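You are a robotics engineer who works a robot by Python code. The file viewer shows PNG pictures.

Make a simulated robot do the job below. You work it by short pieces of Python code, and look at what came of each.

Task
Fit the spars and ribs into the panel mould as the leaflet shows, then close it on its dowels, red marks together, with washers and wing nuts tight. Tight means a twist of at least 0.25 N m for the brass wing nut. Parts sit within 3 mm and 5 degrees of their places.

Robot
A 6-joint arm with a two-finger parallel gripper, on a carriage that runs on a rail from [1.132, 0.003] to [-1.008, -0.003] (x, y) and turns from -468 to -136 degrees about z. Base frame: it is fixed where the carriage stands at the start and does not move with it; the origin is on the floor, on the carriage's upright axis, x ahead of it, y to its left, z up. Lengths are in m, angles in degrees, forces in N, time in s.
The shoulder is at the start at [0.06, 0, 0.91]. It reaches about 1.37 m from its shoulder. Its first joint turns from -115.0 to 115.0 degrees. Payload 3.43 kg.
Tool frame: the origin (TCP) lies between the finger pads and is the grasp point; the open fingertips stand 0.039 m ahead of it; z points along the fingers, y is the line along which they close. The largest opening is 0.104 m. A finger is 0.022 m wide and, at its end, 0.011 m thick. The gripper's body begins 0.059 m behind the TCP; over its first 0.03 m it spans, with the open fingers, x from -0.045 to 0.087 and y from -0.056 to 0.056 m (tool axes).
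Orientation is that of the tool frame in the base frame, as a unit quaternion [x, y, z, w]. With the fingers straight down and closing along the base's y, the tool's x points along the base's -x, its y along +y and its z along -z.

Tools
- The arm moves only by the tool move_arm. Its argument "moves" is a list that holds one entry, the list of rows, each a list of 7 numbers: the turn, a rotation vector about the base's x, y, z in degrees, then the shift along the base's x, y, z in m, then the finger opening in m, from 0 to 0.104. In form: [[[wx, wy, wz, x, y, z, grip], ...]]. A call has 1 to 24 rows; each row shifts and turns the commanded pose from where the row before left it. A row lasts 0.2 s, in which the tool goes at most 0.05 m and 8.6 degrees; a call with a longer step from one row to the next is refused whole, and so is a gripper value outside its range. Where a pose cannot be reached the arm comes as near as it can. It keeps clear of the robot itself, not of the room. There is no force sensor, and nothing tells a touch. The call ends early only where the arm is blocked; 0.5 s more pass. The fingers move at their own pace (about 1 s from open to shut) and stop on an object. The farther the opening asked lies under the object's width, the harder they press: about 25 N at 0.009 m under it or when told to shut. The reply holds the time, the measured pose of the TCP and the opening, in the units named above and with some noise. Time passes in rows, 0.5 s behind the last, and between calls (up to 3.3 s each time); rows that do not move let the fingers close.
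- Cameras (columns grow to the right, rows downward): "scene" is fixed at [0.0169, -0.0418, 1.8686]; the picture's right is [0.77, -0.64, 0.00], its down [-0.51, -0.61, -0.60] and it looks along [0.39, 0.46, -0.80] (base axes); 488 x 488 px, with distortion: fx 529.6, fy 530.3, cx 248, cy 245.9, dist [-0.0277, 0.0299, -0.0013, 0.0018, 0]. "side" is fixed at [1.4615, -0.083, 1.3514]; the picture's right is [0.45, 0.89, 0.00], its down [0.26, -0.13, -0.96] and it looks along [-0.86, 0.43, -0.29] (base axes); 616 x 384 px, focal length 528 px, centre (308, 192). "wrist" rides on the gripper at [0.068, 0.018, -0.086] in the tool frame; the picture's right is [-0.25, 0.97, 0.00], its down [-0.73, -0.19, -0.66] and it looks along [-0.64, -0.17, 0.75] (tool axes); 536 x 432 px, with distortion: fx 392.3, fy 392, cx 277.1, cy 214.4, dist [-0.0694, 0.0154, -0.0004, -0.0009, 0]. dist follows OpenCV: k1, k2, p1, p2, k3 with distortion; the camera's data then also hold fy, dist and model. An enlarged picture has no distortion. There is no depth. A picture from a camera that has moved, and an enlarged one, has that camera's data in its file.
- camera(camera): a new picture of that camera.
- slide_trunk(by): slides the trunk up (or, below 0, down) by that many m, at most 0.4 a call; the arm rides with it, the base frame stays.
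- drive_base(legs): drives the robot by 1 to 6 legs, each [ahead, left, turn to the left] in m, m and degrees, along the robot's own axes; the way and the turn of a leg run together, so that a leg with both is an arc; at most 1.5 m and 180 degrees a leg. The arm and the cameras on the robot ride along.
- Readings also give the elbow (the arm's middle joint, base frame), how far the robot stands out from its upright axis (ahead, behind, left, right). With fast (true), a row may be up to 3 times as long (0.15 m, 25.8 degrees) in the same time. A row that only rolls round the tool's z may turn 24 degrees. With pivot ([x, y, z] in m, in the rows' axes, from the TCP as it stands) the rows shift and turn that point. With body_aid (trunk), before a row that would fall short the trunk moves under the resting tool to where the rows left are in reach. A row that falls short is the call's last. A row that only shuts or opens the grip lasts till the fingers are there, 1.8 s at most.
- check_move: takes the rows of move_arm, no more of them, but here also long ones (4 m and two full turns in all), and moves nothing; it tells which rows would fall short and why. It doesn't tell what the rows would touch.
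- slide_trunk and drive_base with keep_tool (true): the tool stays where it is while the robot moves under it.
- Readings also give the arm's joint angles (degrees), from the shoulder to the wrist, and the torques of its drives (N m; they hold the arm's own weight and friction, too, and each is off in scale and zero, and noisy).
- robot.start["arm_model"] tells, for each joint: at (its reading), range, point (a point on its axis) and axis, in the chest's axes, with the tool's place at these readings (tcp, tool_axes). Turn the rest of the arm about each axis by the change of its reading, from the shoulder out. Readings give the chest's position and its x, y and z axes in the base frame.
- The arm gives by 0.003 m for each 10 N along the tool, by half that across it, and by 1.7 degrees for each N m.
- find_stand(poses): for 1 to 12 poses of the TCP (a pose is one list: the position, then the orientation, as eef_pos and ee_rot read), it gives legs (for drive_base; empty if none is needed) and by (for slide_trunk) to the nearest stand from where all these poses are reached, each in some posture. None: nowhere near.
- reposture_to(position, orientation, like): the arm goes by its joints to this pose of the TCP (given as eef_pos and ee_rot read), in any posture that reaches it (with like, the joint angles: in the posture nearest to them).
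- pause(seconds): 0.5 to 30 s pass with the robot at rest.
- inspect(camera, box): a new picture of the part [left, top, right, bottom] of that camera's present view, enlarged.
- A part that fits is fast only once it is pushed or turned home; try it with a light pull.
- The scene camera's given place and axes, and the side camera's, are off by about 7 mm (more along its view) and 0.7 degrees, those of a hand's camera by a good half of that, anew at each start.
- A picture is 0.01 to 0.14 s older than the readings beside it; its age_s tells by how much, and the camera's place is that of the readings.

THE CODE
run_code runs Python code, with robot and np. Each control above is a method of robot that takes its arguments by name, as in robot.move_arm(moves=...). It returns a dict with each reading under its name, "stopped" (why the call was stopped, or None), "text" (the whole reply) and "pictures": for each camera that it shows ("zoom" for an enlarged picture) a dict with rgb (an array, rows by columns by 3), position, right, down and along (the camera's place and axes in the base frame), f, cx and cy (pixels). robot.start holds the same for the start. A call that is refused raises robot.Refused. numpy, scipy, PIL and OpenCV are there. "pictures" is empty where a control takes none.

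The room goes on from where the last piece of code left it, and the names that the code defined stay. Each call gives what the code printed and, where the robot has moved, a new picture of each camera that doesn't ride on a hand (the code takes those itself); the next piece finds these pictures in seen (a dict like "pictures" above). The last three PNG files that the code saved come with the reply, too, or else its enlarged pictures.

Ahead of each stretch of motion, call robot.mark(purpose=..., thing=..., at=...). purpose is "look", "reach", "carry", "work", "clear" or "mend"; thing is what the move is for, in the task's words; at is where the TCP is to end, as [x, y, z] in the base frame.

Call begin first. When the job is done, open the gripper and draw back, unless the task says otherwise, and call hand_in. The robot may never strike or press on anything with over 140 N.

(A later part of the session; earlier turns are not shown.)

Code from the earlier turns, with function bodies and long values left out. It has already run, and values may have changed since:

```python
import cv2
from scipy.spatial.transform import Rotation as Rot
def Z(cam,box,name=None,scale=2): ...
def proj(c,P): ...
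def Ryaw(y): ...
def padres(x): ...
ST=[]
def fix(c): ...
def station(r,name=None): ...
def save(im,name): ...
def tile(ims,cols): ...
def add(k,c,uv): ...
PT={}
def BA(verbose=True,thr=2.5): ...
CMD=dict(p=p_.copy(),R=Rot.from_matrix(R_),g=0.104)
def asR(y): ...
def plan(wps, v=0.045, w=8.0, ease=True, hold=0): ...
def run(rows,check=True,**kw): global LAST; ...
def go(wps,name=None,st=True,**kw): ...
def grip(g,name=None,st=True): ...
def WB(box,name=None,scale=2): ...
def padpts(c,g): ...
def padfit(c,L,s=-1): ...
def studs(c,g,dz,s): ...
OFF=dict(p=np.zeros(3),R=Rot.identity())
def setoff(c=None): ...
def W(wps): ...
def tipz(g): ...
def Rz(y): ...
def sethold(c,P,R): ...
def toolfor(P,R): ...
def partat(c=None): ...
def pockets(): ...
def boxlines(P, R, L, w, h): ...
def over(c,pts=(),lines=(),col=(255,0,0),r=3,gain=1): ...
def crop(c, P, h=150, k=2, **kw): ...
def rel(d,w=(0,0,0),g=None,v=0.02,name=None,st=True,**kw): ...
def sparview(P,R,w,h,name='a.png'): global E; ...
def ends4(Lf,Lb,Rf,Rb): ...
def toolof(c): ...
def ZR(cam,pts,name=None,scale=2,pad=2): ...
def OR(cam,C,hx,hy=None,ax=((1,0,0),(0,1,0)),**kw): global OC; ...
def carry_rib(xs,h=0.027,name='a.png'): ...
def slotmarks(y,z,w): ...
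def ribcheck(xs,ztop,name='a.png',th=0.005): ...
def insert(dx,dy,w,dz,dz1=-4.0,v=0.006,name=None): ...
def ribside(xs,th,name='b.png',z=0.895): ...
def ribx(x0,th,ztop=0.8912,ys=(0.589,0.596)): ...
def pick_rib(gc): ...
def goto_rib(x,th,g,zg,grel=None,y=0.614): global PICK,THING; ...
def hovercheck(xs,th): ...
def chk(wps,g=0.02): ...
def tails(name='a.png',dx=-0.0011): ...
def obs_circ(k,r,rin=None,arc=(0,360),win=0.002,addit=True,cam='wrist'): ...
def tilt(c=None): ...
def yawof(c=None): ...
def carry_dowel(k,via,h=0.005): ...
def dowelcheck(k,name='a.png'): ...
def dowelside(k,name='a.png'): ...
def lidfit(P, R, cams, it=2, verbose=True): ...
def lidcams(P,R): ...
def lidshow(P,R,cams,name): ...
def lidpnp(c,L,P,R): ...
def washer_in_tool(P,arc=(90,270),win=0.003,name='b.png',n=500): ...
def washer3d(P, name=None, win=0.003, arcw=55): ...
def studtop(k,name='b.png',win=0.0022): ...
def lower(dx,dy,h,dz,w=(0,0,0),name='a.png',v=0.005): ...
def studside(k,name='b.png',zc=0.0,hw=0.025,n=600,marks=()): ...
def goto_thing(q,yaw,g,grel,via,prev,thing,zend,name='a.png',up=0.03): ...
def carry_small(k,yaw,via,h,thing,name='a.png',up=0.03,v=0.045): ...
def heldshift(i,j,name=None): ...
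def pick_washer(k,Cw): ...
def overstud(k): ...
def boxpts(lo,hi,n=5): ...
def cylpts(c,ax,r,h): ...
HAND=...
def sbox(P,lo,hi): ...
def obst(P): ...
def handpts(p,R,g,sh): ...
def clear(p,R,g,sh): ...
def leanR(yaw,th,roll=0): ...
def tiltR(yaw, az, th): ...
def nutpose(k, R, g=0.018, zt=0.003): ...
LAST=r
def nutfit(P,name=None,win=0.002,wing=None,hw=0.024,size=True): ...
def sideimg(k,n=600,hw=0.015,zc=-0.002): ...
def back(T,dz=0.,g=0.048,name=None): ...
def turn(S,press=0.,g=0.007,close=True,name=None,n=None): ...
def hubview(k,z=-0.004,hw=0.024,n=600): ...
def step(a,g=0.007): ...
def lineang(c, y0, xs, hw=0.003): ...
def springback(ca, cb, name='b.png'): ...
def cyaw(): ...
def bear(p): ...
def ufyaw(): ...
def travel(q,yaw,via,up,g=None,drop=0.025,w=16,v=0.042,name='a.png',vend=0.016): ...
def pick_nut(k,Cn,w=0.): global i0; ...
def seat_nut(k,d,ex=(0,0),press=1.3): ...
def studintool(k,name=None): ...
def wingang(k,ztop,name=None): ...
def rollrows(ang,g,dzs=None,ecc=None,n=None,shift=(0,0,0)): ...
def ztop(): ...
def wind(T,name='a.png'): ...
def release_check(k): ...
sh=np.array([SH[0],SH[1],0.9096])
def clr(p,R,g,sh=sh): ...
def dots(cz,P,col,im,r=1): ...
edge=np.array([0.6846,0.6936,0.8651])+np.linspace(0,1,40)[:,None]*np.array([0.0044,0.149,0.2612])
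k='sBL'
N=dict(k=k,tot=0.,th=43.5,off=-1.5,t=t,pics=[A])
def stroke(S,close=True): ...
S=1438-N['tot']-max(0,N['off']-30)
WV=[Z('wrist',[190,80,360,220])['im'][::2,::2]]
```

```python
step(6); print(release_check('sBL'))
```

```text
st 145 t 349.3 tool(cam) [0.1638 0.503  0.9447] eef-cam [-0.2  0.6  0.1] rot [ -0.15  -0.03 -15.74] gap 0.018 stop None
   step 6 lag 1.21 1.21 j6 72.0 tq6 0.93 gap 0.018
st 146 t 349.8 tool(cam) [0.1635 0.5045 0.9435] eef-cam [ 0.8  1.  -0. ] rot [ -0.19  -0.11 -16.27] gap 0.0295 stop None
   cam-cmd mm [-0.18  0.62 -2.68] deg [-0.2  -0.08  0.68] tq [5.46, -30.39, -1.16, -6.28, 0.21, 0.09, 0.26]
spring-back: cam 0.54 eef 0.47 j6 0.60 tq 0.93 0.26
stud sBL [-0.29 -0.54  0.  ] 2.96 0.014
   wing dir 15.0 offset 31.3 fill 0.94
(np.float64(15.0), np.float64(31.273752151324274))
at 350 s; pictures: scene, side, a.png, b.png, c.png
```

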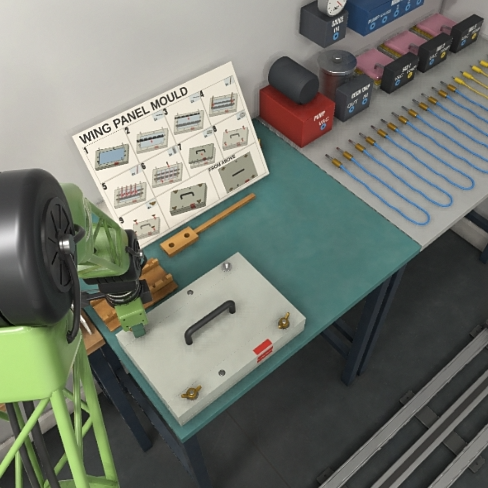

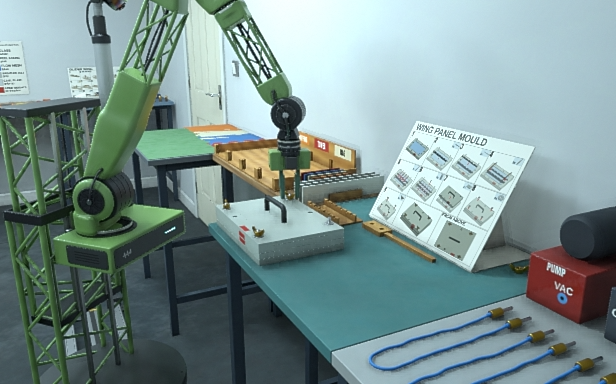

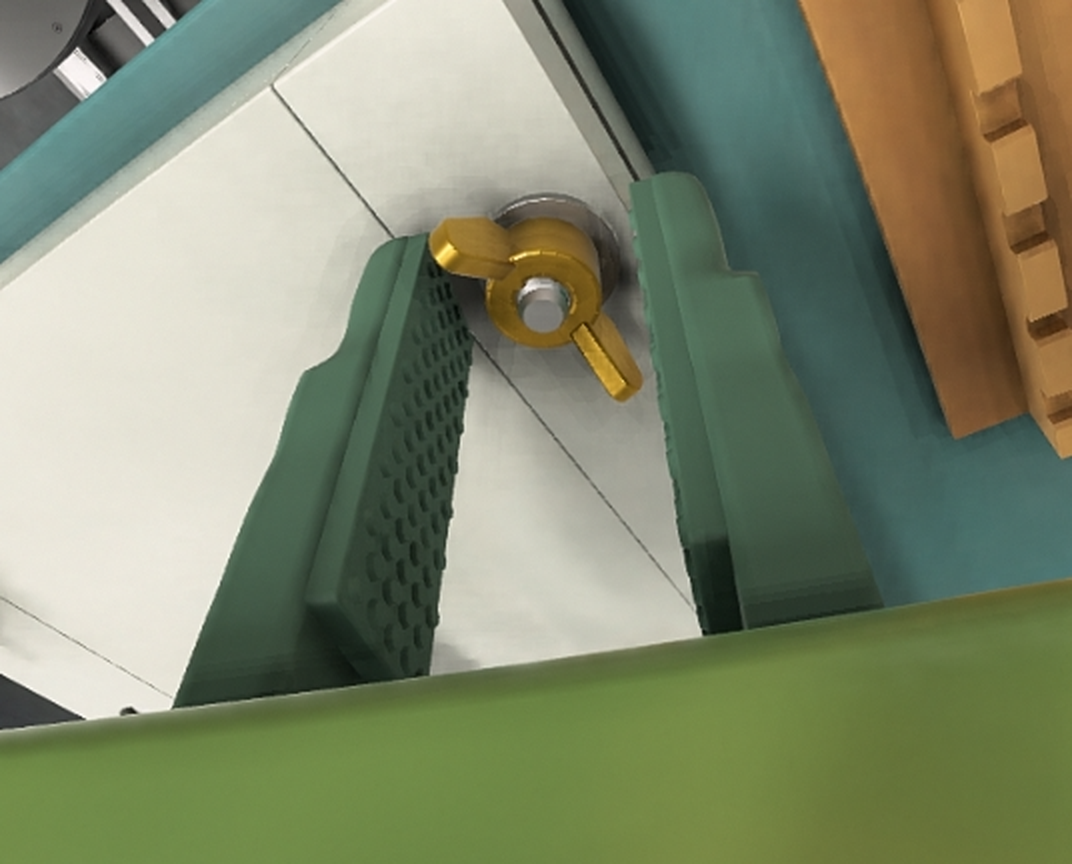

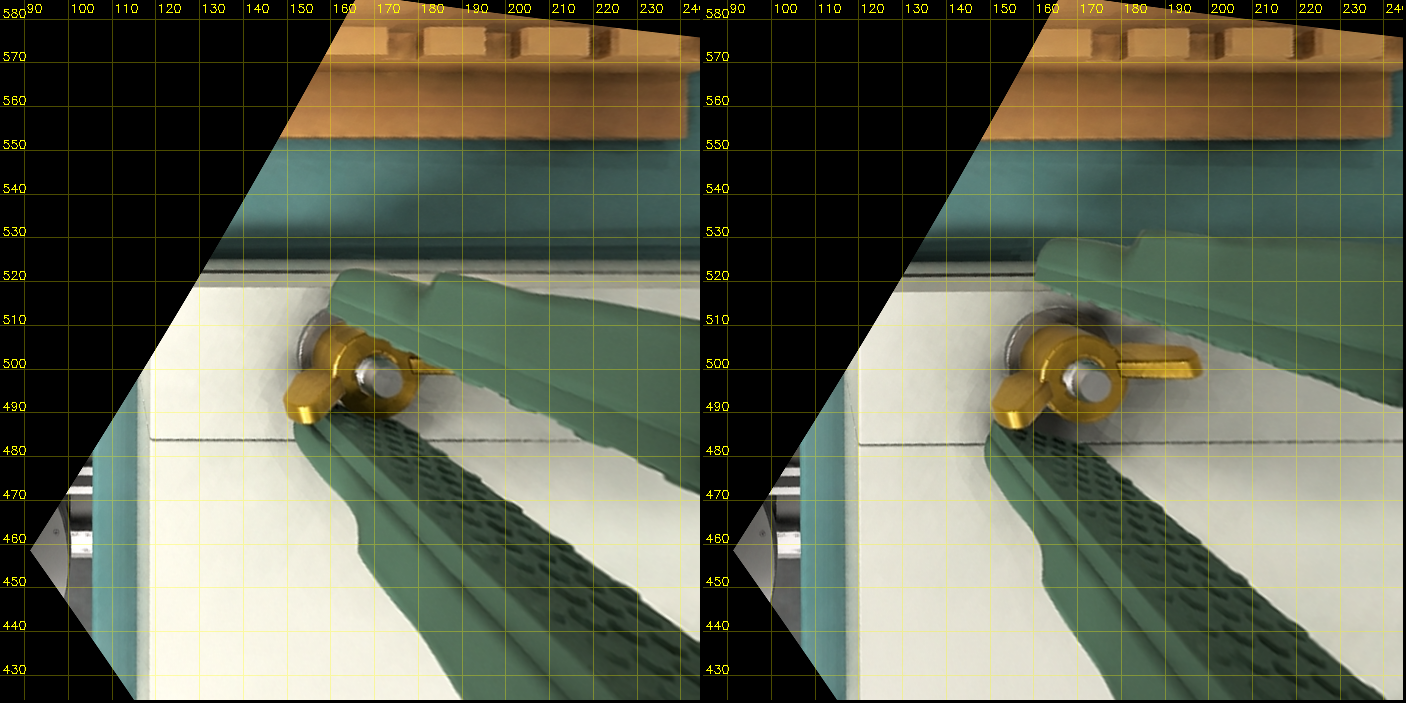

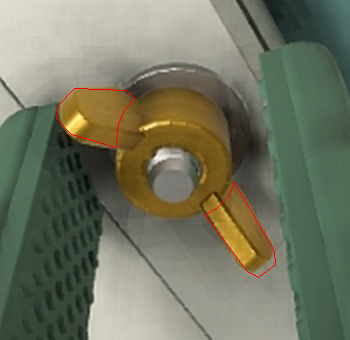

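```python
HAND0=dict(HAND)
HAND.update(body=boxpts((-.024,-.055,-.112),(.024,.055,-.059)),box=boxpts((-.045,-.024,-.108),(-.02,.024,-.062)),cam=boxpts((.058,.003,-.116),(.089,.036,-.080)),stalk=boxpts((.02,.003,-.125),(.07,.022,-.098)),flange=cylpts((0,0,-.14),(0,0,1),.034,.03))
def handpts(p,R,g,sh):
    H={k:p+R.apply(v) for k,v in HAND.items()}
    tz=tipz(g); H['fing']=p+R.apply(np.vstack([boxpts((-.011,s*g/2+min(0,s*.016),-.06),(.011,s*g/2+max(0,s*.016),tz-.022)) for s in(-1,1)]))
    wc=p+R.apply([0,0,-.2145]); u=(wc-sh)*[1,1,0]; r=np.linalg.norm(u); u/=r; dz=wc[2]-sh[2]; D=np.hypot(r,dz); a,b=0.691,0.4624
    if D>a+b-0.004: return None
    el=np.arctan2(dz,r)+np.arccos((a*a+D*D-b*b)/(2*a*D)); e=sh+u*a*np.cos(el)+[0,0,a*np.sin(el)]; f=(wc-e)/b
    ax=np.cross(f,R.apply([0,0,1])); ax/=np.linalg.norm(ax)
    H['drum']=cylpts(wc,ax,.045,.048); H['fore']=cylpts(wc-f*0.2,f,.05,.16); return H
c=fix(ST[-1]['full']); H=handpts(c['tp'],Rot.from_matrix(c['tR']),0.03,sh); cols=[(255,0,0),(255,255,0),(0,255,255),(255,0,255),(255,128,0),(0,0,255),(255,255,255),(255,0,0)]
out=[]
for cam in('side','scene'):
    cz=ZR(cam,[c['tp']+[a*0.1,b*0.1,z] for a in(-1,1) for b in(-1,1) for z in(0,0.25)]); im=np.clip(cz['im']*1.4,0,255).astype(np.uint8)
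    for (k_,P),col in zip(H.items(),cols): cv2.polylines(im,[cv2.convexHull(proj(cz,P).round().astype(np.int32))],True,col,1)
    save(im,'a.png' if cam=='side' else 'b.png')
out=[]
a=np.linspace(0,6.283,40)
for cam in('side','scene'):
    cz=ZR(cam,[(x,y,z) for x in(0.68,0.94) for y in(0.7,0.89) for z in(0.86,1.06)]); im=np.clip(cz['im']*1.4,0,255).astype(np.uint8)
    for y in(0.756,0.875): dots(cz,np.c_[0.8756+0.045*np.cos(a),0*a+y,0.995+0.045*np.sin(a)],(255,255,0),im,1)
    B=np.array([(x,y,z) for x in(.815,.935) for y in(.711,.885) for z in(.864,.954)]); dots(cz,B,(0,255,255),im,3); dots(cz,edge,(255,0,0),im,2); dots(cz,[PT['n4']],(0,255,0),im,2); out.append(cv2.resize(im,None,fx=768/im.shape[0],fy=768/im.shape[0]))
save(np.hstack(out),'c.png')
```

```text
Traceback (most recent call last):
  File "code154", line 22, in <module>
    B=np.array([(x,y,z) for x in(.815,.935) for y in(.711,.885) for z in(.864,.954)]); dots(cz,B,(0,255,255),im,3); dots(cz,edge,(255,0,0),im,2); dots(cz,[PT['n4']],(0,255,0),im,2); out.append(cv2.resize(im,None,fx=768/im.shape[0],fy=768/im.shape[0]))
                                                                                                                                                  ~~~~^^^^^^^^^^^^^^^^^^^^^^^^^^^^^^
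  File "code146", line 4, in dots
    for u,v in proj(cz,np.array(P)):
        ^^^
TypeError: cannot unpack non-iterable numpy.float64 object
at 350 s; pictures: a.png, b.png
```

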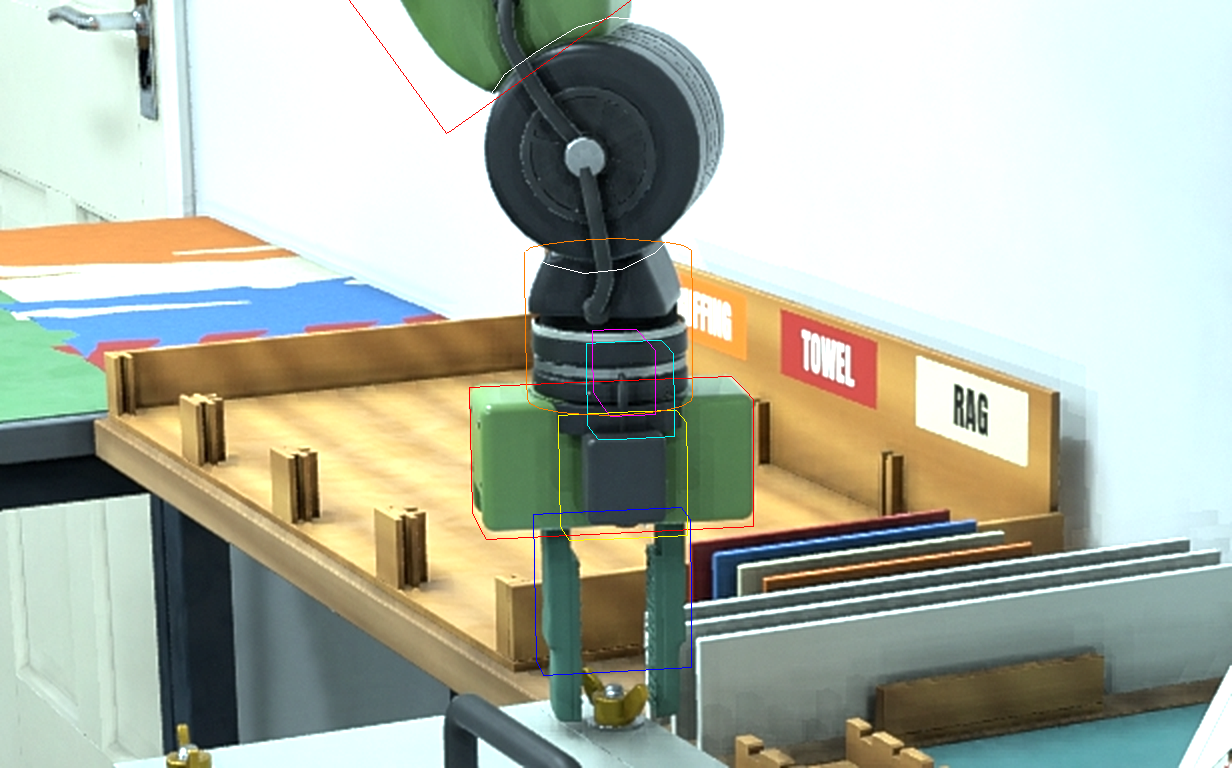

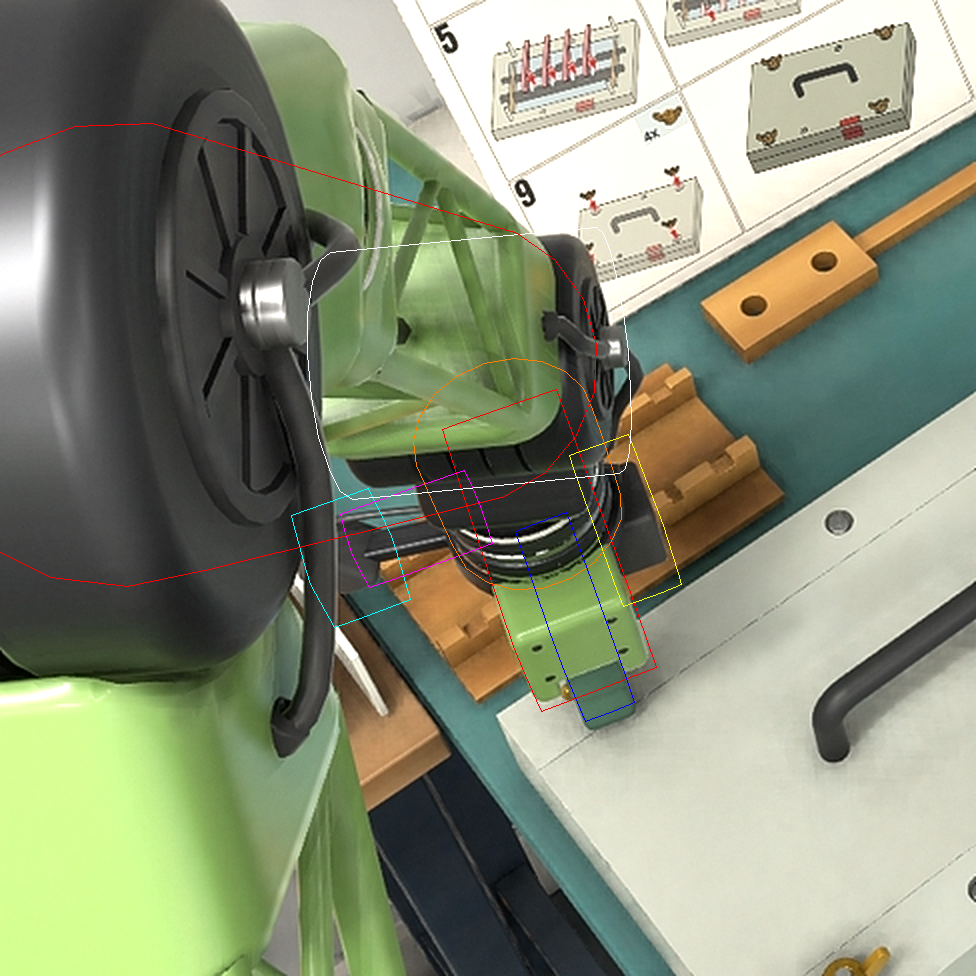

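```python
HAND['box']=boxpts((-.045,-.018,-.105),(-.02,.018,-.065))
out=[]
for cam in('side','scene'):
    cz=ZR(cam,[(x,y,z) for x in(0.68,0.94) for y in(0.7,0.89) for z in(0.86,1.06)]); im=np.clip(cz['im']*1.4,0,255).astype(np.uint8)
    for y in(0.756,0.875): dots(cz,np.c_[0.8756+0.045*np.cos(a),0*a+y,0.995+0.045*np.sin(a)],(255,255,0),im,1)
    B=np.array([(x,y,z) for x in(.815,.935) for y in(.711,.885) for z in(.864,.954)]); dots(cz,B,(0,255,255),im,3); dots(cz,edge,(255,0,0),im,2); dots(cz,[PT['n4']]*2,(0,255,0),im,2); out.append(cv2.resize(im,None,fx=768/im.shape[0],fy=768/im.shape[0]))
save(np.hstack(out),'c.png')
n4=PT['n4']; sh2=np.array([-0.03,0.04,0.9096])
def minclr(p,R,g,s):
    v=clr(p,R,g,s); return (-99,'reach') if v=='reach' else v[0]
res=[]
for yaw in range(160,226,5):
  for th in(-8,-4,0,4,8):
    for lat in(-4,0,4,7):
        R=leanR(yaw,th); u=Ryaw(yaw).apply([0,-1,0]); ex=Ryaw(yaw).apply([1,0,0]); g=0.104
        ext=max(9,20.5*abs(np.sin(np.radians(41-yaw)))+1.7)/1000+0.004
        tip=n4*[1,1,0]+[0,0,0.8603+0.003+0.011*abs(np.sin(np.radians(th)))]+u*(ext-g/2)+ex*lat/1000; p=tip-R.apply([0,0,0.039])
        v=min(minclr(p+[0,0,dz],R,g,sh2) for dz in(0,0.012,0.025)); res.append((v[0],v[1],yaw,th,lat,p.round(4)))
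res.sort(key=lambda x:-x[0])
for r_ in res[:14]: print(r_)
# direct grip on the hub
res=[]
for yaw in range(160,256,5):
  for th in(-8,-4,0,4,8,12):
    for lat in(0,3,5):
        R=leanR(yaw,th); ex=Ryaw(yaw).apply([1,0,0]); p=nutpose('n4',R)+ex*lat/1000
        v=min(minclr(p+[0,0,dz],R,0.035,np.array([0.13,0.05,0.9096])) for dz in(0,0.02)); res.append((v[0],v[1],yaw,th,lat))
res.sort(key=lambda x:-x[0]); print(res[:6])
```

```text
(11.2, 'box/leaf', 170, -8, 7, array([0.7357, 0.7592, 0.9035]))
(8.2, 'box/leaf', 170, -8, 4, array([0.7327, 0.7598, 0.9035]))
(7.2, 'box/leaf', 165, -8, 7, array([0.7331, 0.7598, 0.9035]))
(7.0, 'cam/motor', 175, -8, 7, array([0.7384, 0.7588, 0.9035]))
(6.7, 'cam/motor', 175, -8, 0, array([0.7314, 0.7594, 0.9035]))
(6.7, 'cam/motor', 175, -8, 4, array([0.7354, 0.759 , 0.9035]))
(6.7, 'box/leaf', 175, -4, 7, array([0.7357, 0.759 , 0.903 ]))
(4.4, 'box/leaf', 165, -8, 4, array([0.7302, 0.7605, 0.9035]))
(4.3, 'box/leaf', 170, -8, 0, array([0.7288, 0.7604, 0.9035]))
(3.7, 'box/leaf', 170, -4, 7, array([0.733 , 0.7597, 0.903 ]))
(3.7, 'box/leaf', 175, -4, 4, array([0.7327, 0.7593, 0.903 ]))
(3.6, 'box/leaf', 175, -8, -4, array([0.7274, 0.7597, 0.9035]))
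(3.2, 'box/leaf', 160, -8, 7, array([0.7307, 0.7604, 0.9035]))
(2.7, 'box/leaf', 180, 0, 7, array([0.7357, 0.7584, 0.9023]))
[(5.0, 'cam/motor', 160, -4, 5), (3.9, 'box/leaf', 165, -4, 3), (3.3, 'box/leaf', 160, -4, 3), (2.7, 'cam/motor', 180, -4, 0), (2.3, 'box/leaf', 175, -4, 0), (2.0, 'cam/motor', 165, -4, 5)]
at 350 s; pictures: c.png
```

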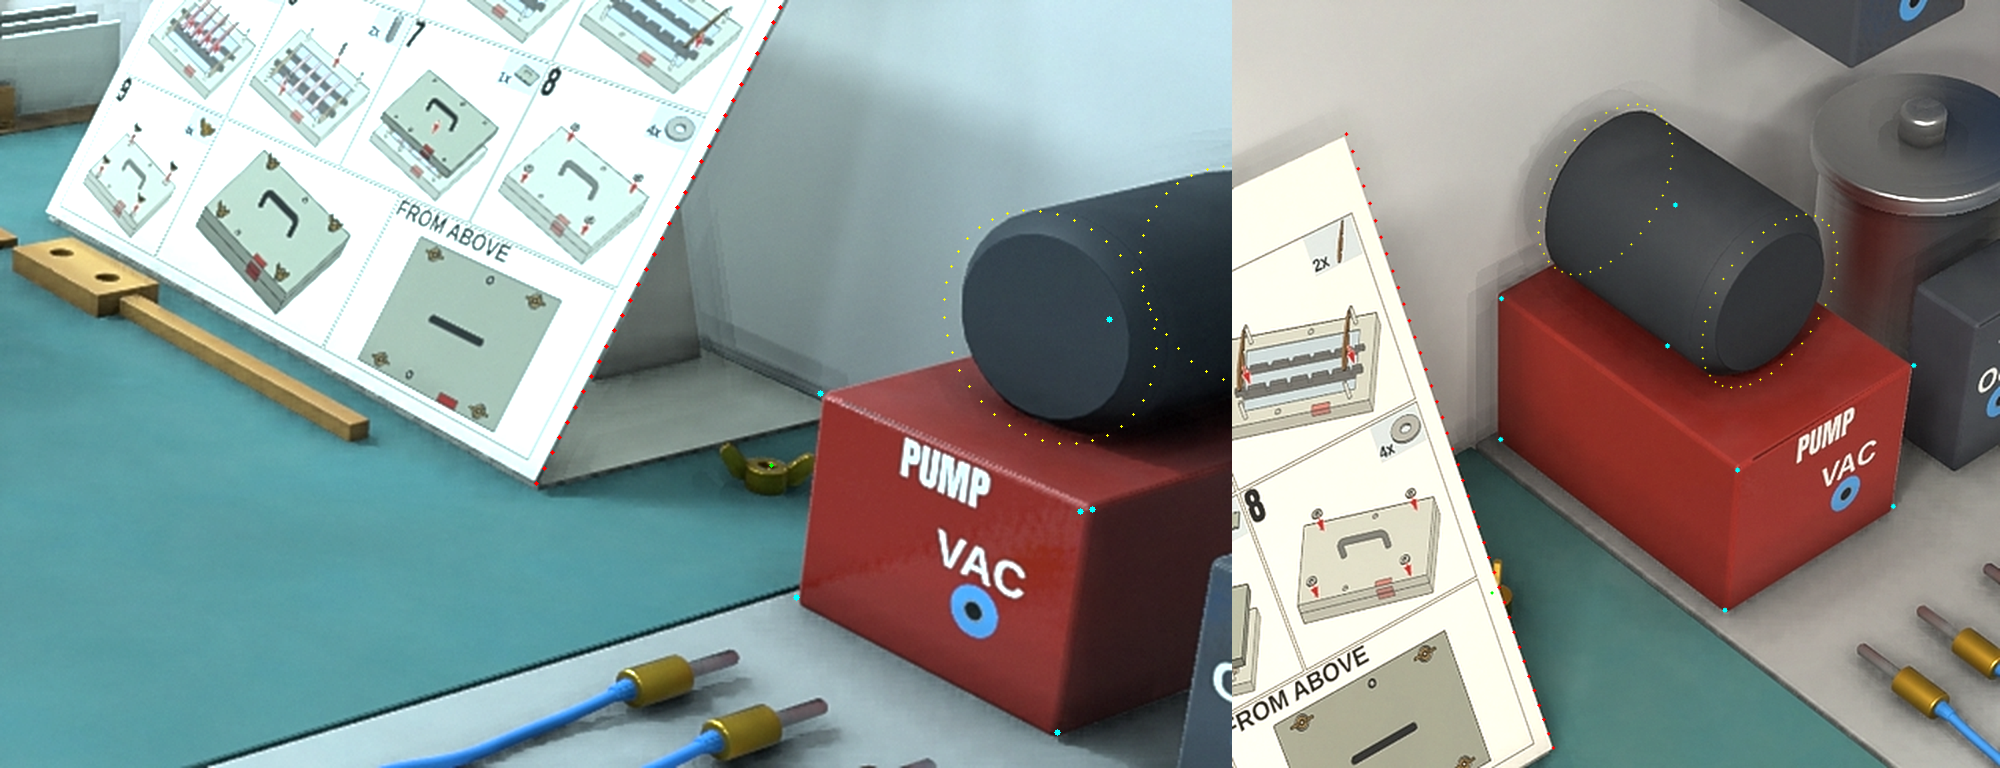

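```python
def rakepose(yaw,th,lat,g=0.104,zt=0.0025,marg=0.004):
    R=leanR(yaw,th); u=Ryaw(yaw).apply([0,-1,0]); ex=Ryaw(yaw).apply([1,0,0])
    ext=max(9,20.5*abs(np.sin(np.radians(41-yaw)))+1.7)/1000+marg
    tip=n4*[1,1,0]+[0,0,0.8603+zt+0.011*abs(np.sin(np.radians(th)))]+u*(ext-g/2)+ex*lat/1000
    return tip-R.apply([0,0,0.039]),R
res=[]
for yaw in range(150,186,5):
  for th in(-8,-12,-16,-20,-24):
    for lat in(0,2,4,6):
        p,R=rakepose(yaw,th,lat)
        v=min(minclr(p+[0,0,dz],R,0.104,sh2) for dz in(0,0.012,0.025)); res.append((v[0],v[1],yaw,th,lat,p.round(4)))
res.sort(key=lambda x:-x[0])
for r_ in res[:16]: print(r_, clr(r_[-1],leanR(r_[2],r_[3]),0.104,sh2))
```

```text
(10.2, 'box/leaf', 170, -8, 6, array([0.7347, 0.7594, 0.903 ])) [(10.2, 'box/leaf'), (13.2, 'stalk/motor'), (14.0, 'cam/motor')]
(9.0, 'cam/pump', 160, -12, 6, array([0.7323, 0.7598, 0.9032])) [(8.9, 'cam/pump'), (9.4, 'fing/leaf'), (10.0, 'box/leaf')]
(9.0, 'cam/pump', 165, -12, 2, array([0.7309, 0.7604, 0.9032])) [(8.9, 'cam/pump'), (10.2, 'box/leaf'), (13.6, 'fing/leaf')]
(9.0, 'cam/pump', 165, -12, 4, array([0.7328, 0.7599, 0.9032])) [(8.9, 'cam/pump'), (12.1, 'box/leaf'), (15.5, 'fing/leaf')]
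(9.0, 'cam/pump', 165, -12, 6, array([0.7348, 0.7593, 0.9032])) [(8.9, 'cam/pump'), (14.1, 'box/leaf'), (17.6, 'fing/leaf')]
(9.0, 'cam/pump', 170, -12, 0, array([0.7314, 0.76  , 0.9032])) [(8.9, 'cam/pump'), (11.8, 'box/leaf'), (13.4, 'cam/motor')]
(9.0, 'cam/pump', 170, -12, 2, array([0.7334, 0.7596, 0.9032])) [(8.9, 'cam/pump'), (13.5, 'cam/motor'), (13.8, 'box/leaf')]
(9.0, 'cam/pump', 170, -12, 4, array([0.7354, 0.7593, 0.9032])) [(8.9, 'cam/pump'), (13.3, 'stalk/motor'), (13.8, 'cam/motor')]
(9.0, 'cam/pump', 170, -12, 6, array([0.7373, 0.7589, 0.9032])) [(8.9, 'cam/pump'), (13.4, 'stalk/motor'), (13.9, 'cam/motor')]
(8.4, 'box/leaf', 165, -12, 0, array([0.729 , 0.7609, 0.9032])) [(8.4, 'box/leaf'), (8.9, 'cam/pump'), (11.7, 'fing/leaf')]
(8.2, 'box/leaf', 170, -8, 4, array([0.7327, 0.7598, 0.903 ])) [(8.2, 'box/leaf'), (13.8, 'cam/motor'), (14.6, 'stalk/motor')]
(7.6, 'fing/leaf', 160, -12, 4, array([0.7304, 0.7605, 0.9032])) [(7.5, 'fing/leaf'), (8.0, 'box/leaf'), (8.9, 'cam/pump')]
(6.9, 'cam/motor', 175, -8, 6, array([0.7374, 0.7589, 0.903 ])) [(7.0, 'cam/motor'), (8.7, 'stalk/motor'), (13.4, 'box/leaf')]
(6.8, 'cam/motor', 175, -12, 2, array([0.736 , 0.759 , 0.9032])) [(6.7, 'stalk/motor'), (6.8, 'cam/motor'), (8.9, 'cam/pump')]
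(6.8, 'cam/motor', 175, -12, 4, array([0.738 , 0.7588, 0.9032])) [(6.8, 'cam/motor'), (6.9, 'stalk/motor'), (8.9, 'cam/pump')]
(6.7, 'cam/motor', 175, -8, 0, array([0.7314, 0.7594, 0.903 ])) [(6.7, 'cam/motor'), (7.4, 'box/leaf'), (14.7, 'stalk/motor')]
at 350 s; pictures: none, as the robot has not moved
```

```python
pr,Rr=rakepose(170,-10,3); print(pr,clr(pr,Rr,0.104,sh2),clr(pr+[0,0,0.024],Rr,0.104,sh2))
c=go([(CMD['p']+[0,0,0.025],CMD['R'],None,0.02),(CMD['p']+[0,0,0.048],CMD['R'],None,0.02)],'a.png')
pb=c['tp'].copy(); cb=np.array(LAST['chest position']); ab=np.array(LAST['chest axes'][0]); off_=c['tp']-CMD['p']
h=np.radians(41.9); dx=0.12
robot.mark(purpose='reach',thing='wing nut',at=[float(x) for x in pr])
r=robot.drive_base(legs=[[dx*np.cos(h),-dx*np.sin(h),0.0]]); LAST=r; print(r['text'])
c=station(r); ca_=np.array(r['chest position']); aa=np.array(r['chest axes'][0]); dh=np.degrees(np.arctan2(aa[1],aa[0])-np.arctan2(ab[1],ab[0])); print(dh,ca_-cb,c['tp']-pb,yawof(c),cyaw())
Rd=Rot.from_rotvec([0,0,dh],degrees=True); CMD['p']=ca_+Rd.apply(CMD['p']-cb); CMD['R']=Rd*CMD['R']; print(CMD['p'],(c['tp']-CMD['p'])*1000,off_*1000)
sh=ca_+0.06*aa; SH=sh[:2].copy(); print(sh)
```

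```text
[0.7331 0.7597 0.9031] [(11.0, 'box/leaf'), (12.4, 'cam/pump'), (13.2, 'cam/motor')] [(13.2, 'box/leaf'), (14.1, 'cam/motor'), (14.7, 'stalk/motor')]
st 147 t 351.1 tool(cam) [0.1634 0.5042 0.9925] eef-cam [ 0.4  0.1 -0.1] rot [ -0.18  -0.21 -16.31] gap 0.0295 stop None
   cam-cmd mm [-0.27  0.35 -1.73] deg [-0.2  -0.18  0.64] tq [4.71, -30.26, -1.24, -6.87, -0.16, 0.2, 0.42]
t: 352.4
eef_pos: [0.2812, 0.5031, 0.993]
ee_rot: [0.143, 0.99, 0.0, 0.0]
finger_gap: 0.0295
joint angles: [-14.1, 17.7, 0.0, 126.4, -0.3, 35.9, 72.6]
joint torques: [1.29, -27.66, -1.37, -6.78, 0.01, -0.3, 0.38]
elbow: [0.1109, 0.2516, 1.5526]
trunk travel left (down, up): [-0.525, 0.465]
robot x, y, heading: [-0.0738, 0.0002, 41.8]
stands out: [1.168, 0.956, 0.87, 1.057]
chest position: [-0.079, 0.0006, 0.91]
chest axes: [[0.7462, 0.6657, 0.0], [-0.6657, 0.7462, 0.0], [0.0, 0.0, 1.0]]
st 148 t 352.4 tool(cam) [0.2814 0.5028 0.9928] eef-cam [-0.2  0.3  0.2] rot [ -0.05  -0.09 -16.49] gap 0.0295 stop None
-0.19079776489811262 [0.1166 0.0015 0.0003] [ 0.118  -0.0014  0.0004] -16.49462162550771 -16.953171872806127
[0.2819 0.5042 0.9945] [-0.5247 -1.3963 -1.6732] [-0.2688  0.3463 -1.7302]
[-0.0342  0.0405  0.91  ]
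at 352 s; pictures: scene, side, a.png
```

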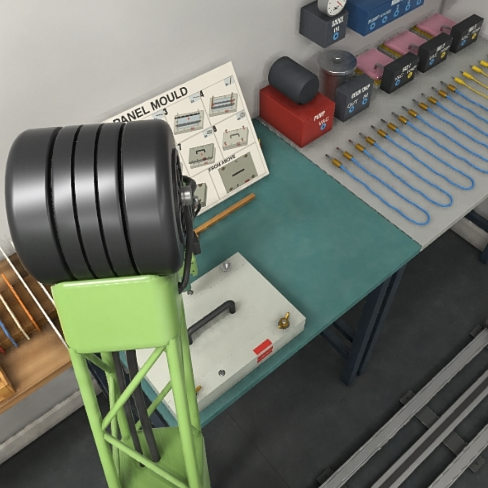

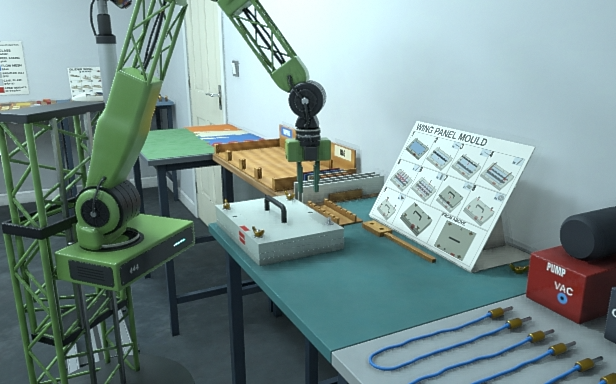

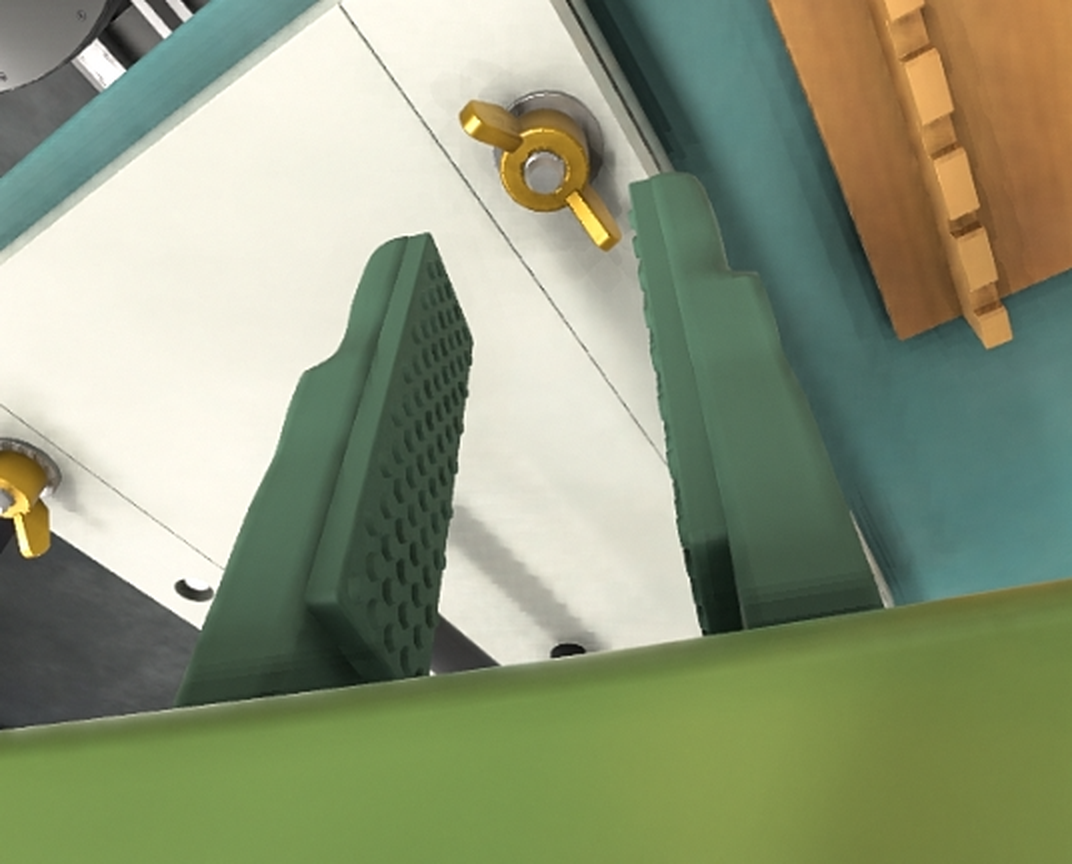

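```python
CMD['p']=CMD['p']+np.array([-0.0005,-0.0008,-0.0017]); CMD['R']=Rot.from_rotvec([0,0,0.45],degrees=True)*CMD['R']; OFF['p']=np.zeros(3)
hv=pr+[0,0,0.025]
wp=[((0.43,0.515,0.998),Ryaw(38),0.104),((0.58,0.55,0.98),leanR(95,-2),None),((0.70,0.60,0.955),leanR(148,-7),None),((0.735,0.655,0.938),leanR(170,-10),None),((0.7335,0.72,0.93),Rr,None,0.025),(hv,Rr,None,0.014)]
rows=plan(wp,v=0.042,w=8.2); p=CMD['p'].copy(); R=CMD['R']; worst=[]
for q in rows:
    p=p+q[3:6]; R=Rot.from_rotvec(q[:3],degrees=True)*R; worst.append(minclr(p,R,0.104,sh))
print(len(rows),worst[-14:]); assert min(w_[0] for w_ in worst)>10
c=go(wp,'a.png',v=0.042,w=8.2)
print(clr(c['tp'],Rot.from_matrix(c['tR']),0.104,sh))
C4=nutfit(PT['n4'],None)
cz=ZR('side',[c['tp']+[0,-0.13,-0.07],c['tp']+[0,0.15,0.27]],'b.png')
cz=ZR('scene',[(0.62,0.66,0.86),(0.9,0.66,0.86),(0.62,0.9,0.86),(0.9,0.9,1.05),(0.62,0.85,1.2)],'c.png')
```

```text
30 [(117.5, 'fing/leaf'), (102.8, 'fing/leaf'), (90.1, 'fing/leaf'), (80.1, 'fing/leaf'), (73.0, 'fing/leaf'), (58.0, 'fing/leaf'), (47.4, 'fing/leaf'), (44.3, 'fing/leaf'), (41.9, 'fing/leaf'), (41.1, 'box/leaf'), (25.2, 'box/leaf'), (17.5, 'box/leaf'), (14.5, 'box/leaf'), (13.3, 'box/leaf')]
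st 149 t 359.4 tool(cam) [0.7343 0.7589 0.928 ] eef-cam [-0.4  0.   0.6] rot [ 15.28  -1.51 169.4 ] gap 0.1035 stop None
   cam-cmd mm [ 1.26 -0.83 -0.16] deg [0.17 0.29 0.04] tq [4.16, -71.04, -0.66, -12.82, 0.02, 0.38, 0.44]
[(14.2, 'stalk/motor'), (14.5, 'cam/motor'), (15.2, 'box/leaf')]
nut r 4.341 8.898 e 0.008 C [0.7292 0.7903 0.8713] C3 [0.7288 0.7906 0.8707] rel tcp [ -5.52  31.74 -57.28] in tool [ -0.48 -30.19  58.37]
at 359 s; pictures: scene, side, a.png, b.png, c.png
```

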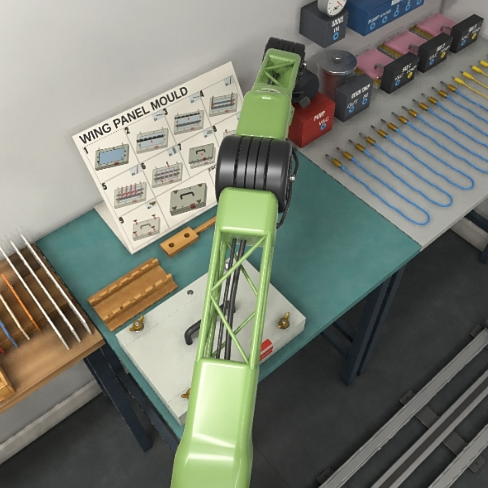

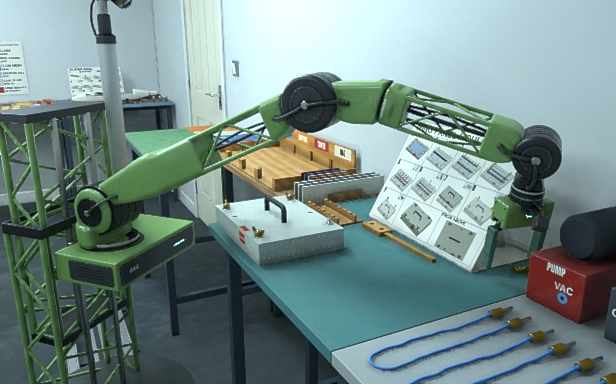

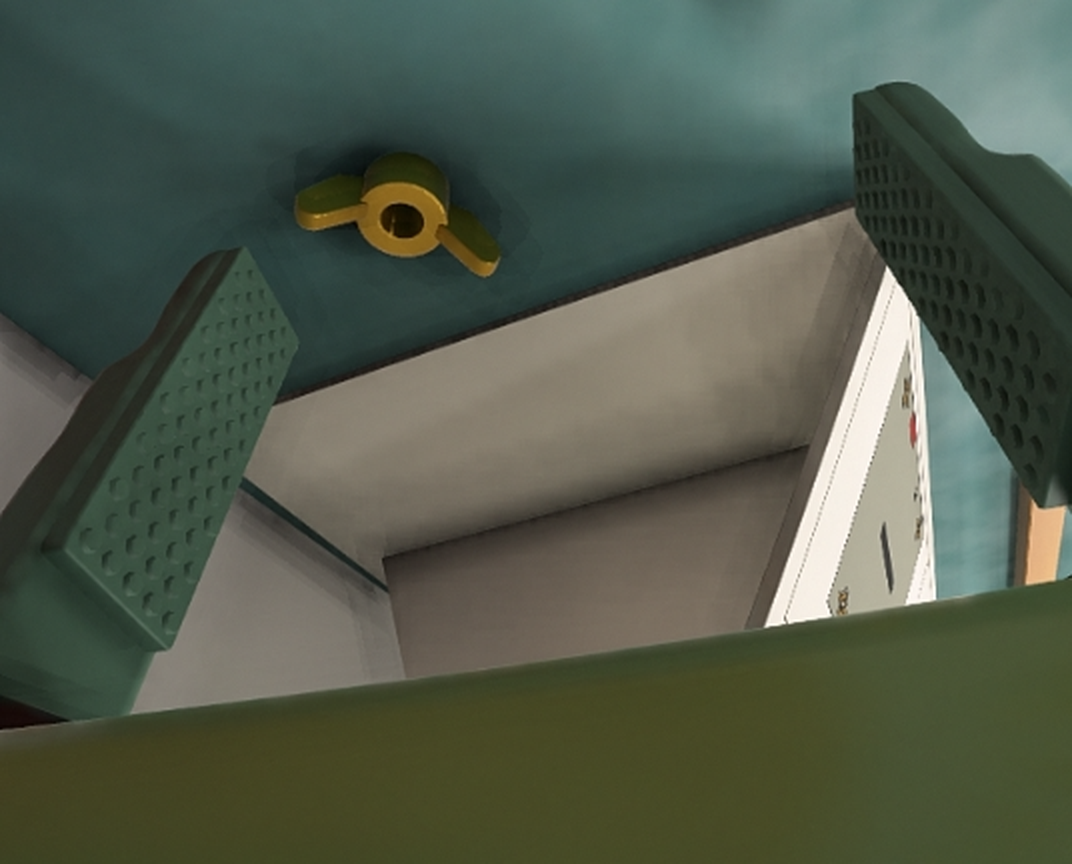

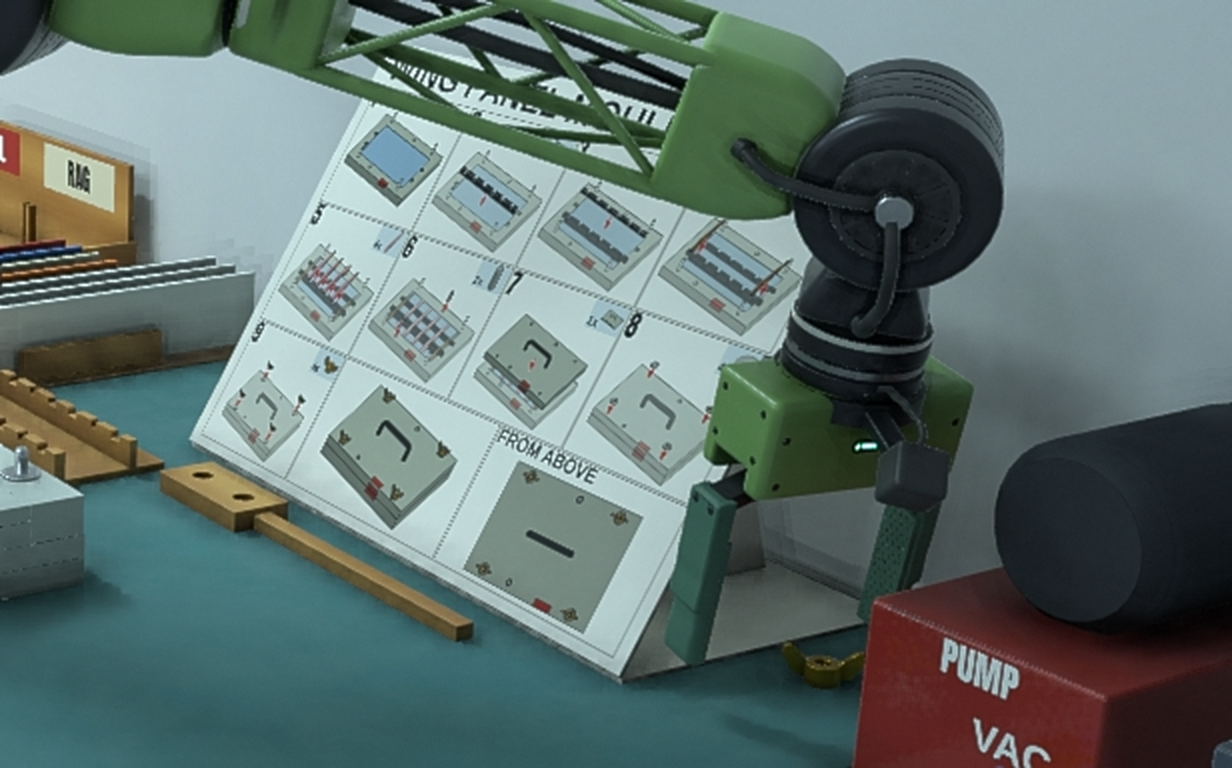

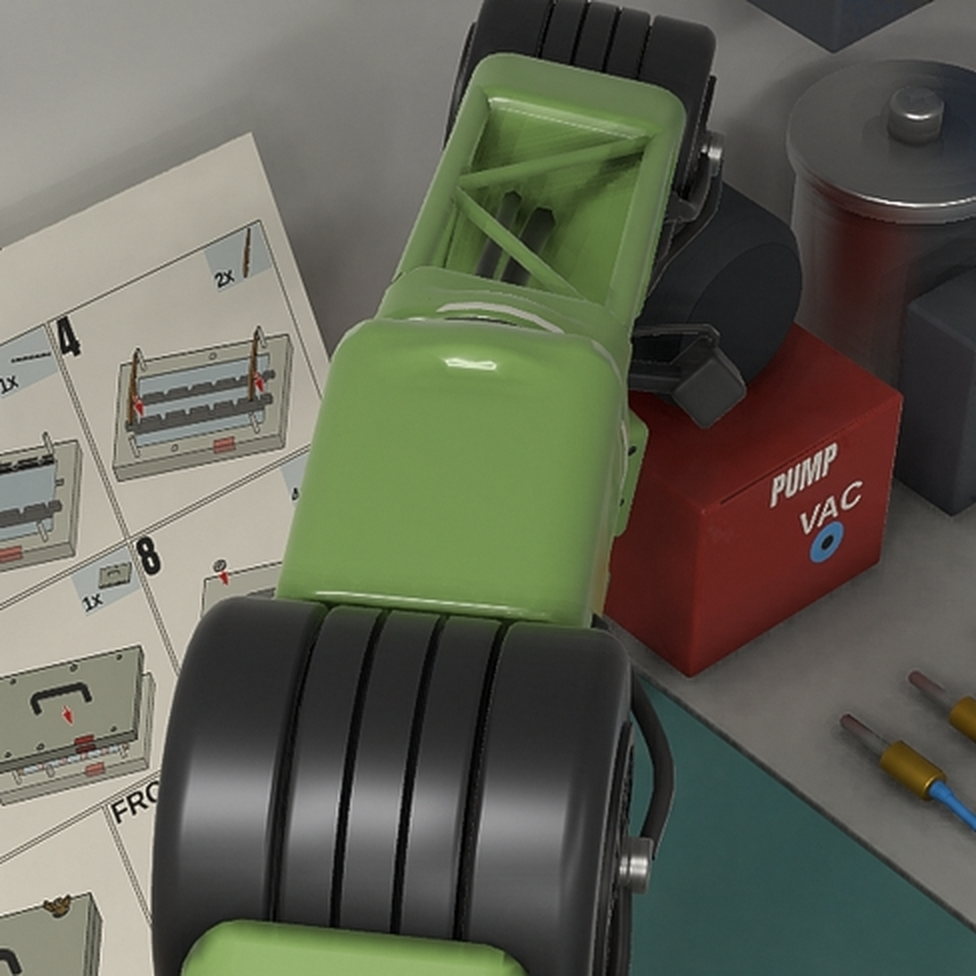

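```python
c=fix(ST[-1]['full']); OFF['p']=(c['tp']-CMD['p'])*0.7; n4=np.array([0.729,0.7906,0.8713])
u=Ryaw(170).apply([0,-1,0]); ex=Ryaw(170).apply([1,0,0]); T0=n4*[1,1,0]+u*0.0216+ex*(-0.001)
def tipwp(dx,dy,yaw,th,v,zt=0.003):
    R=leanR(yaw,th); T=T0+[dx,dy,0.8603+zt+0.011*abs(np.sin(np.radians(th)))]; return (T-R.apply([0,-0.05175,0.039]),R,None,v)
wp=[tipwp(0,0,170,-12,0.008),tipwp(0,-0.018,170,-12,0.005),tipwp(0.001,-0.045,170,-12,0.010),tipwp(0.005,-0.095,171,-8,0.014),tipwp(0.008,-0.145,175,0,0.014)]
rows=plan(W(wp)); p=CMD['p']+OFF['p']; R=CMD['R']; worst=[]
for q in rows:
    p=p+q[3:6]; R=Rot.from_rotvec(q[:3],degrees=True)*R; worst.append(minclr(p,R,0.104,sh))
print(len(rows),worst); assert min(w_[0] for w_ in worst)>7.5
robot.mark(purpose='work',thing='wing nut',at=[float(x) for x in wp[-1][0]])
c=go(W(wp),'a.png')
save(OR('wrist',np.array([0.74,0.66,0.8713]),0.04,n=800,step=0.005),'b.png')
```

```text
18 [(13.7, 'box/leaf'), (13.1, 'box/leaf'), (11.8, 'box/leaf'), (9.5, 'cam/pump'), (9.5, 'cam/pump'), (9.5, 'cam/pump'), (9.5, 'cam/pump'), (9.5, 'cam/pump'), (11.2, 'cam/pump'), (18.1, 'cam/pump'), (28.7, 'cam/pump'), (38.8, 'body/pump'), (39.5, 'body/pump'), (40.5, 'body/pump'), (41.1, 'fing/leaf'), (42.5, 'fing/leaf'), (44.2, 'fing/leaf'), (46.0, 'fing/leaf')]
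st 150 t 363.5 tool(cam) [0.7343 0.6156 0.902 ] eef-cam [-0.6  0.5  0.2] rot [  0.23  -0.06 175.12] gap 0.1035 stop None
   cam-cmd mm [-0.04 -0.48 -0.42] deg [0.04 0.15 0.12] tq [5.46, -62.74, 0.06, -13.24, -0.23, 0.13, 0.33]
at 363 s; pictures: scene, side, a.png, b.png
```

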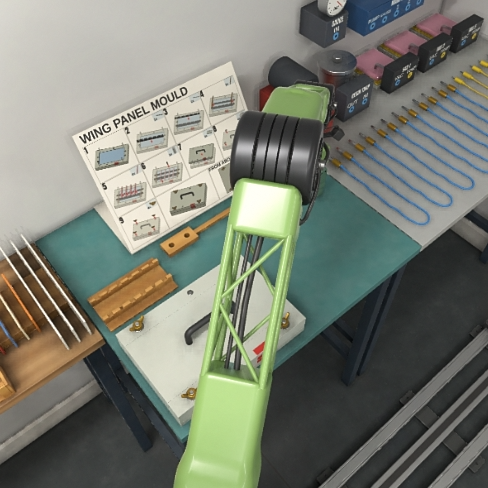

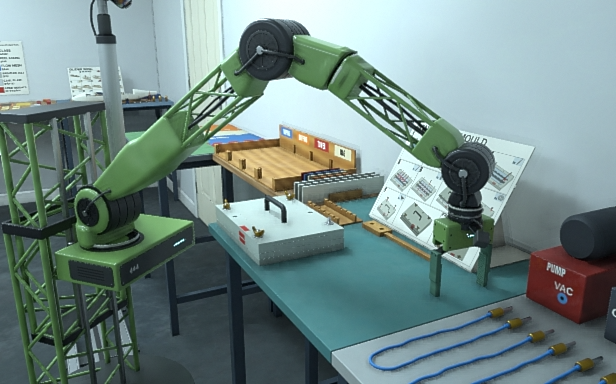

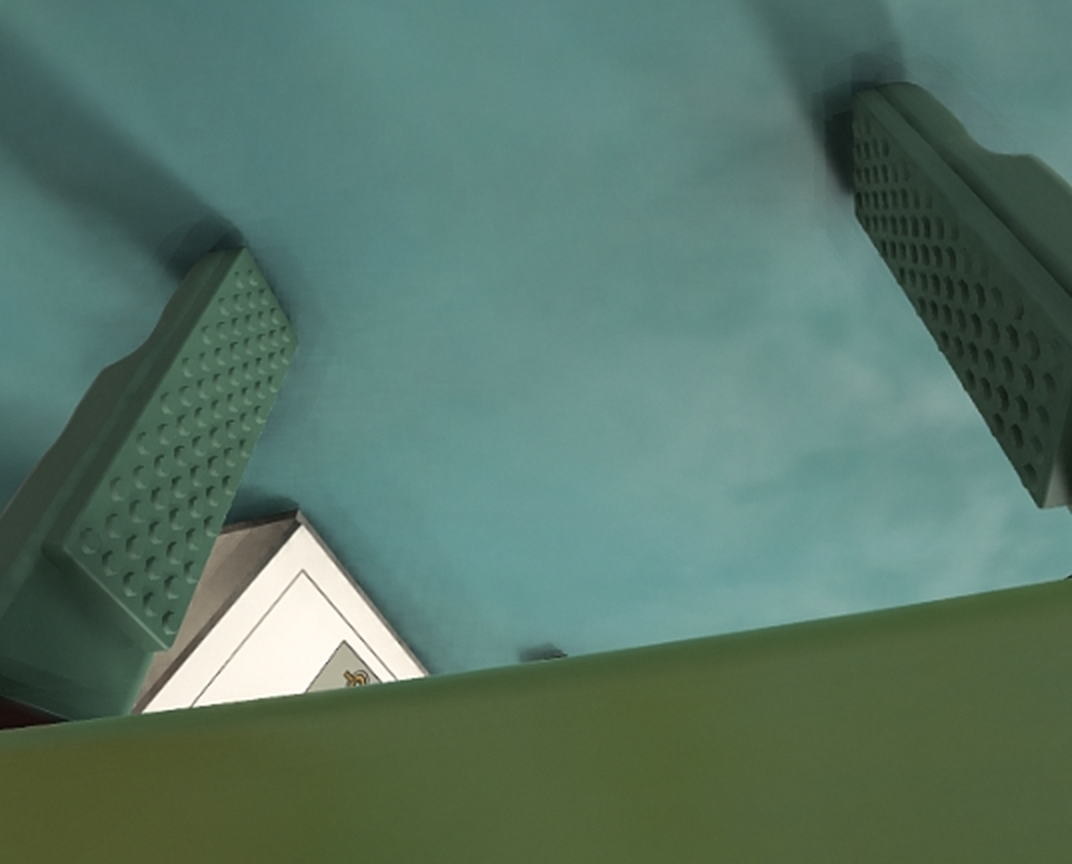

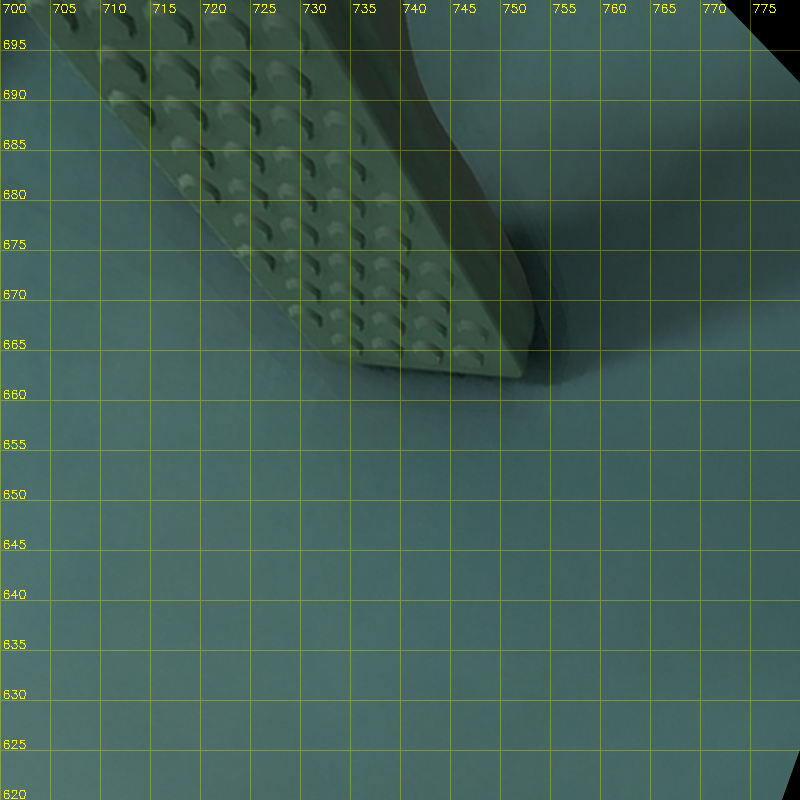

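```python
cz=ZR('side',[(x,y,z) for x in(0.68,0.8) for y in(0.62,0.84) for z in(0.85,0.92)]); save(np.clip(cz['im']*1.5,0,255).astype(np.uint8),'a.png')
cz2=ZR('scene',[(x,y,z) for x in(0.66,0.8) for y in(0.64,0.85) for z in(0.86,0.9)],'b.png')
cz3=Z('wrist',[0,180,240,380]); save(np.clip(cz3['im']*1.5,0,255).astype(np.uint8),'c.png')
```

```text
at 363 s; pictures: a.png, b.png, c.png
```

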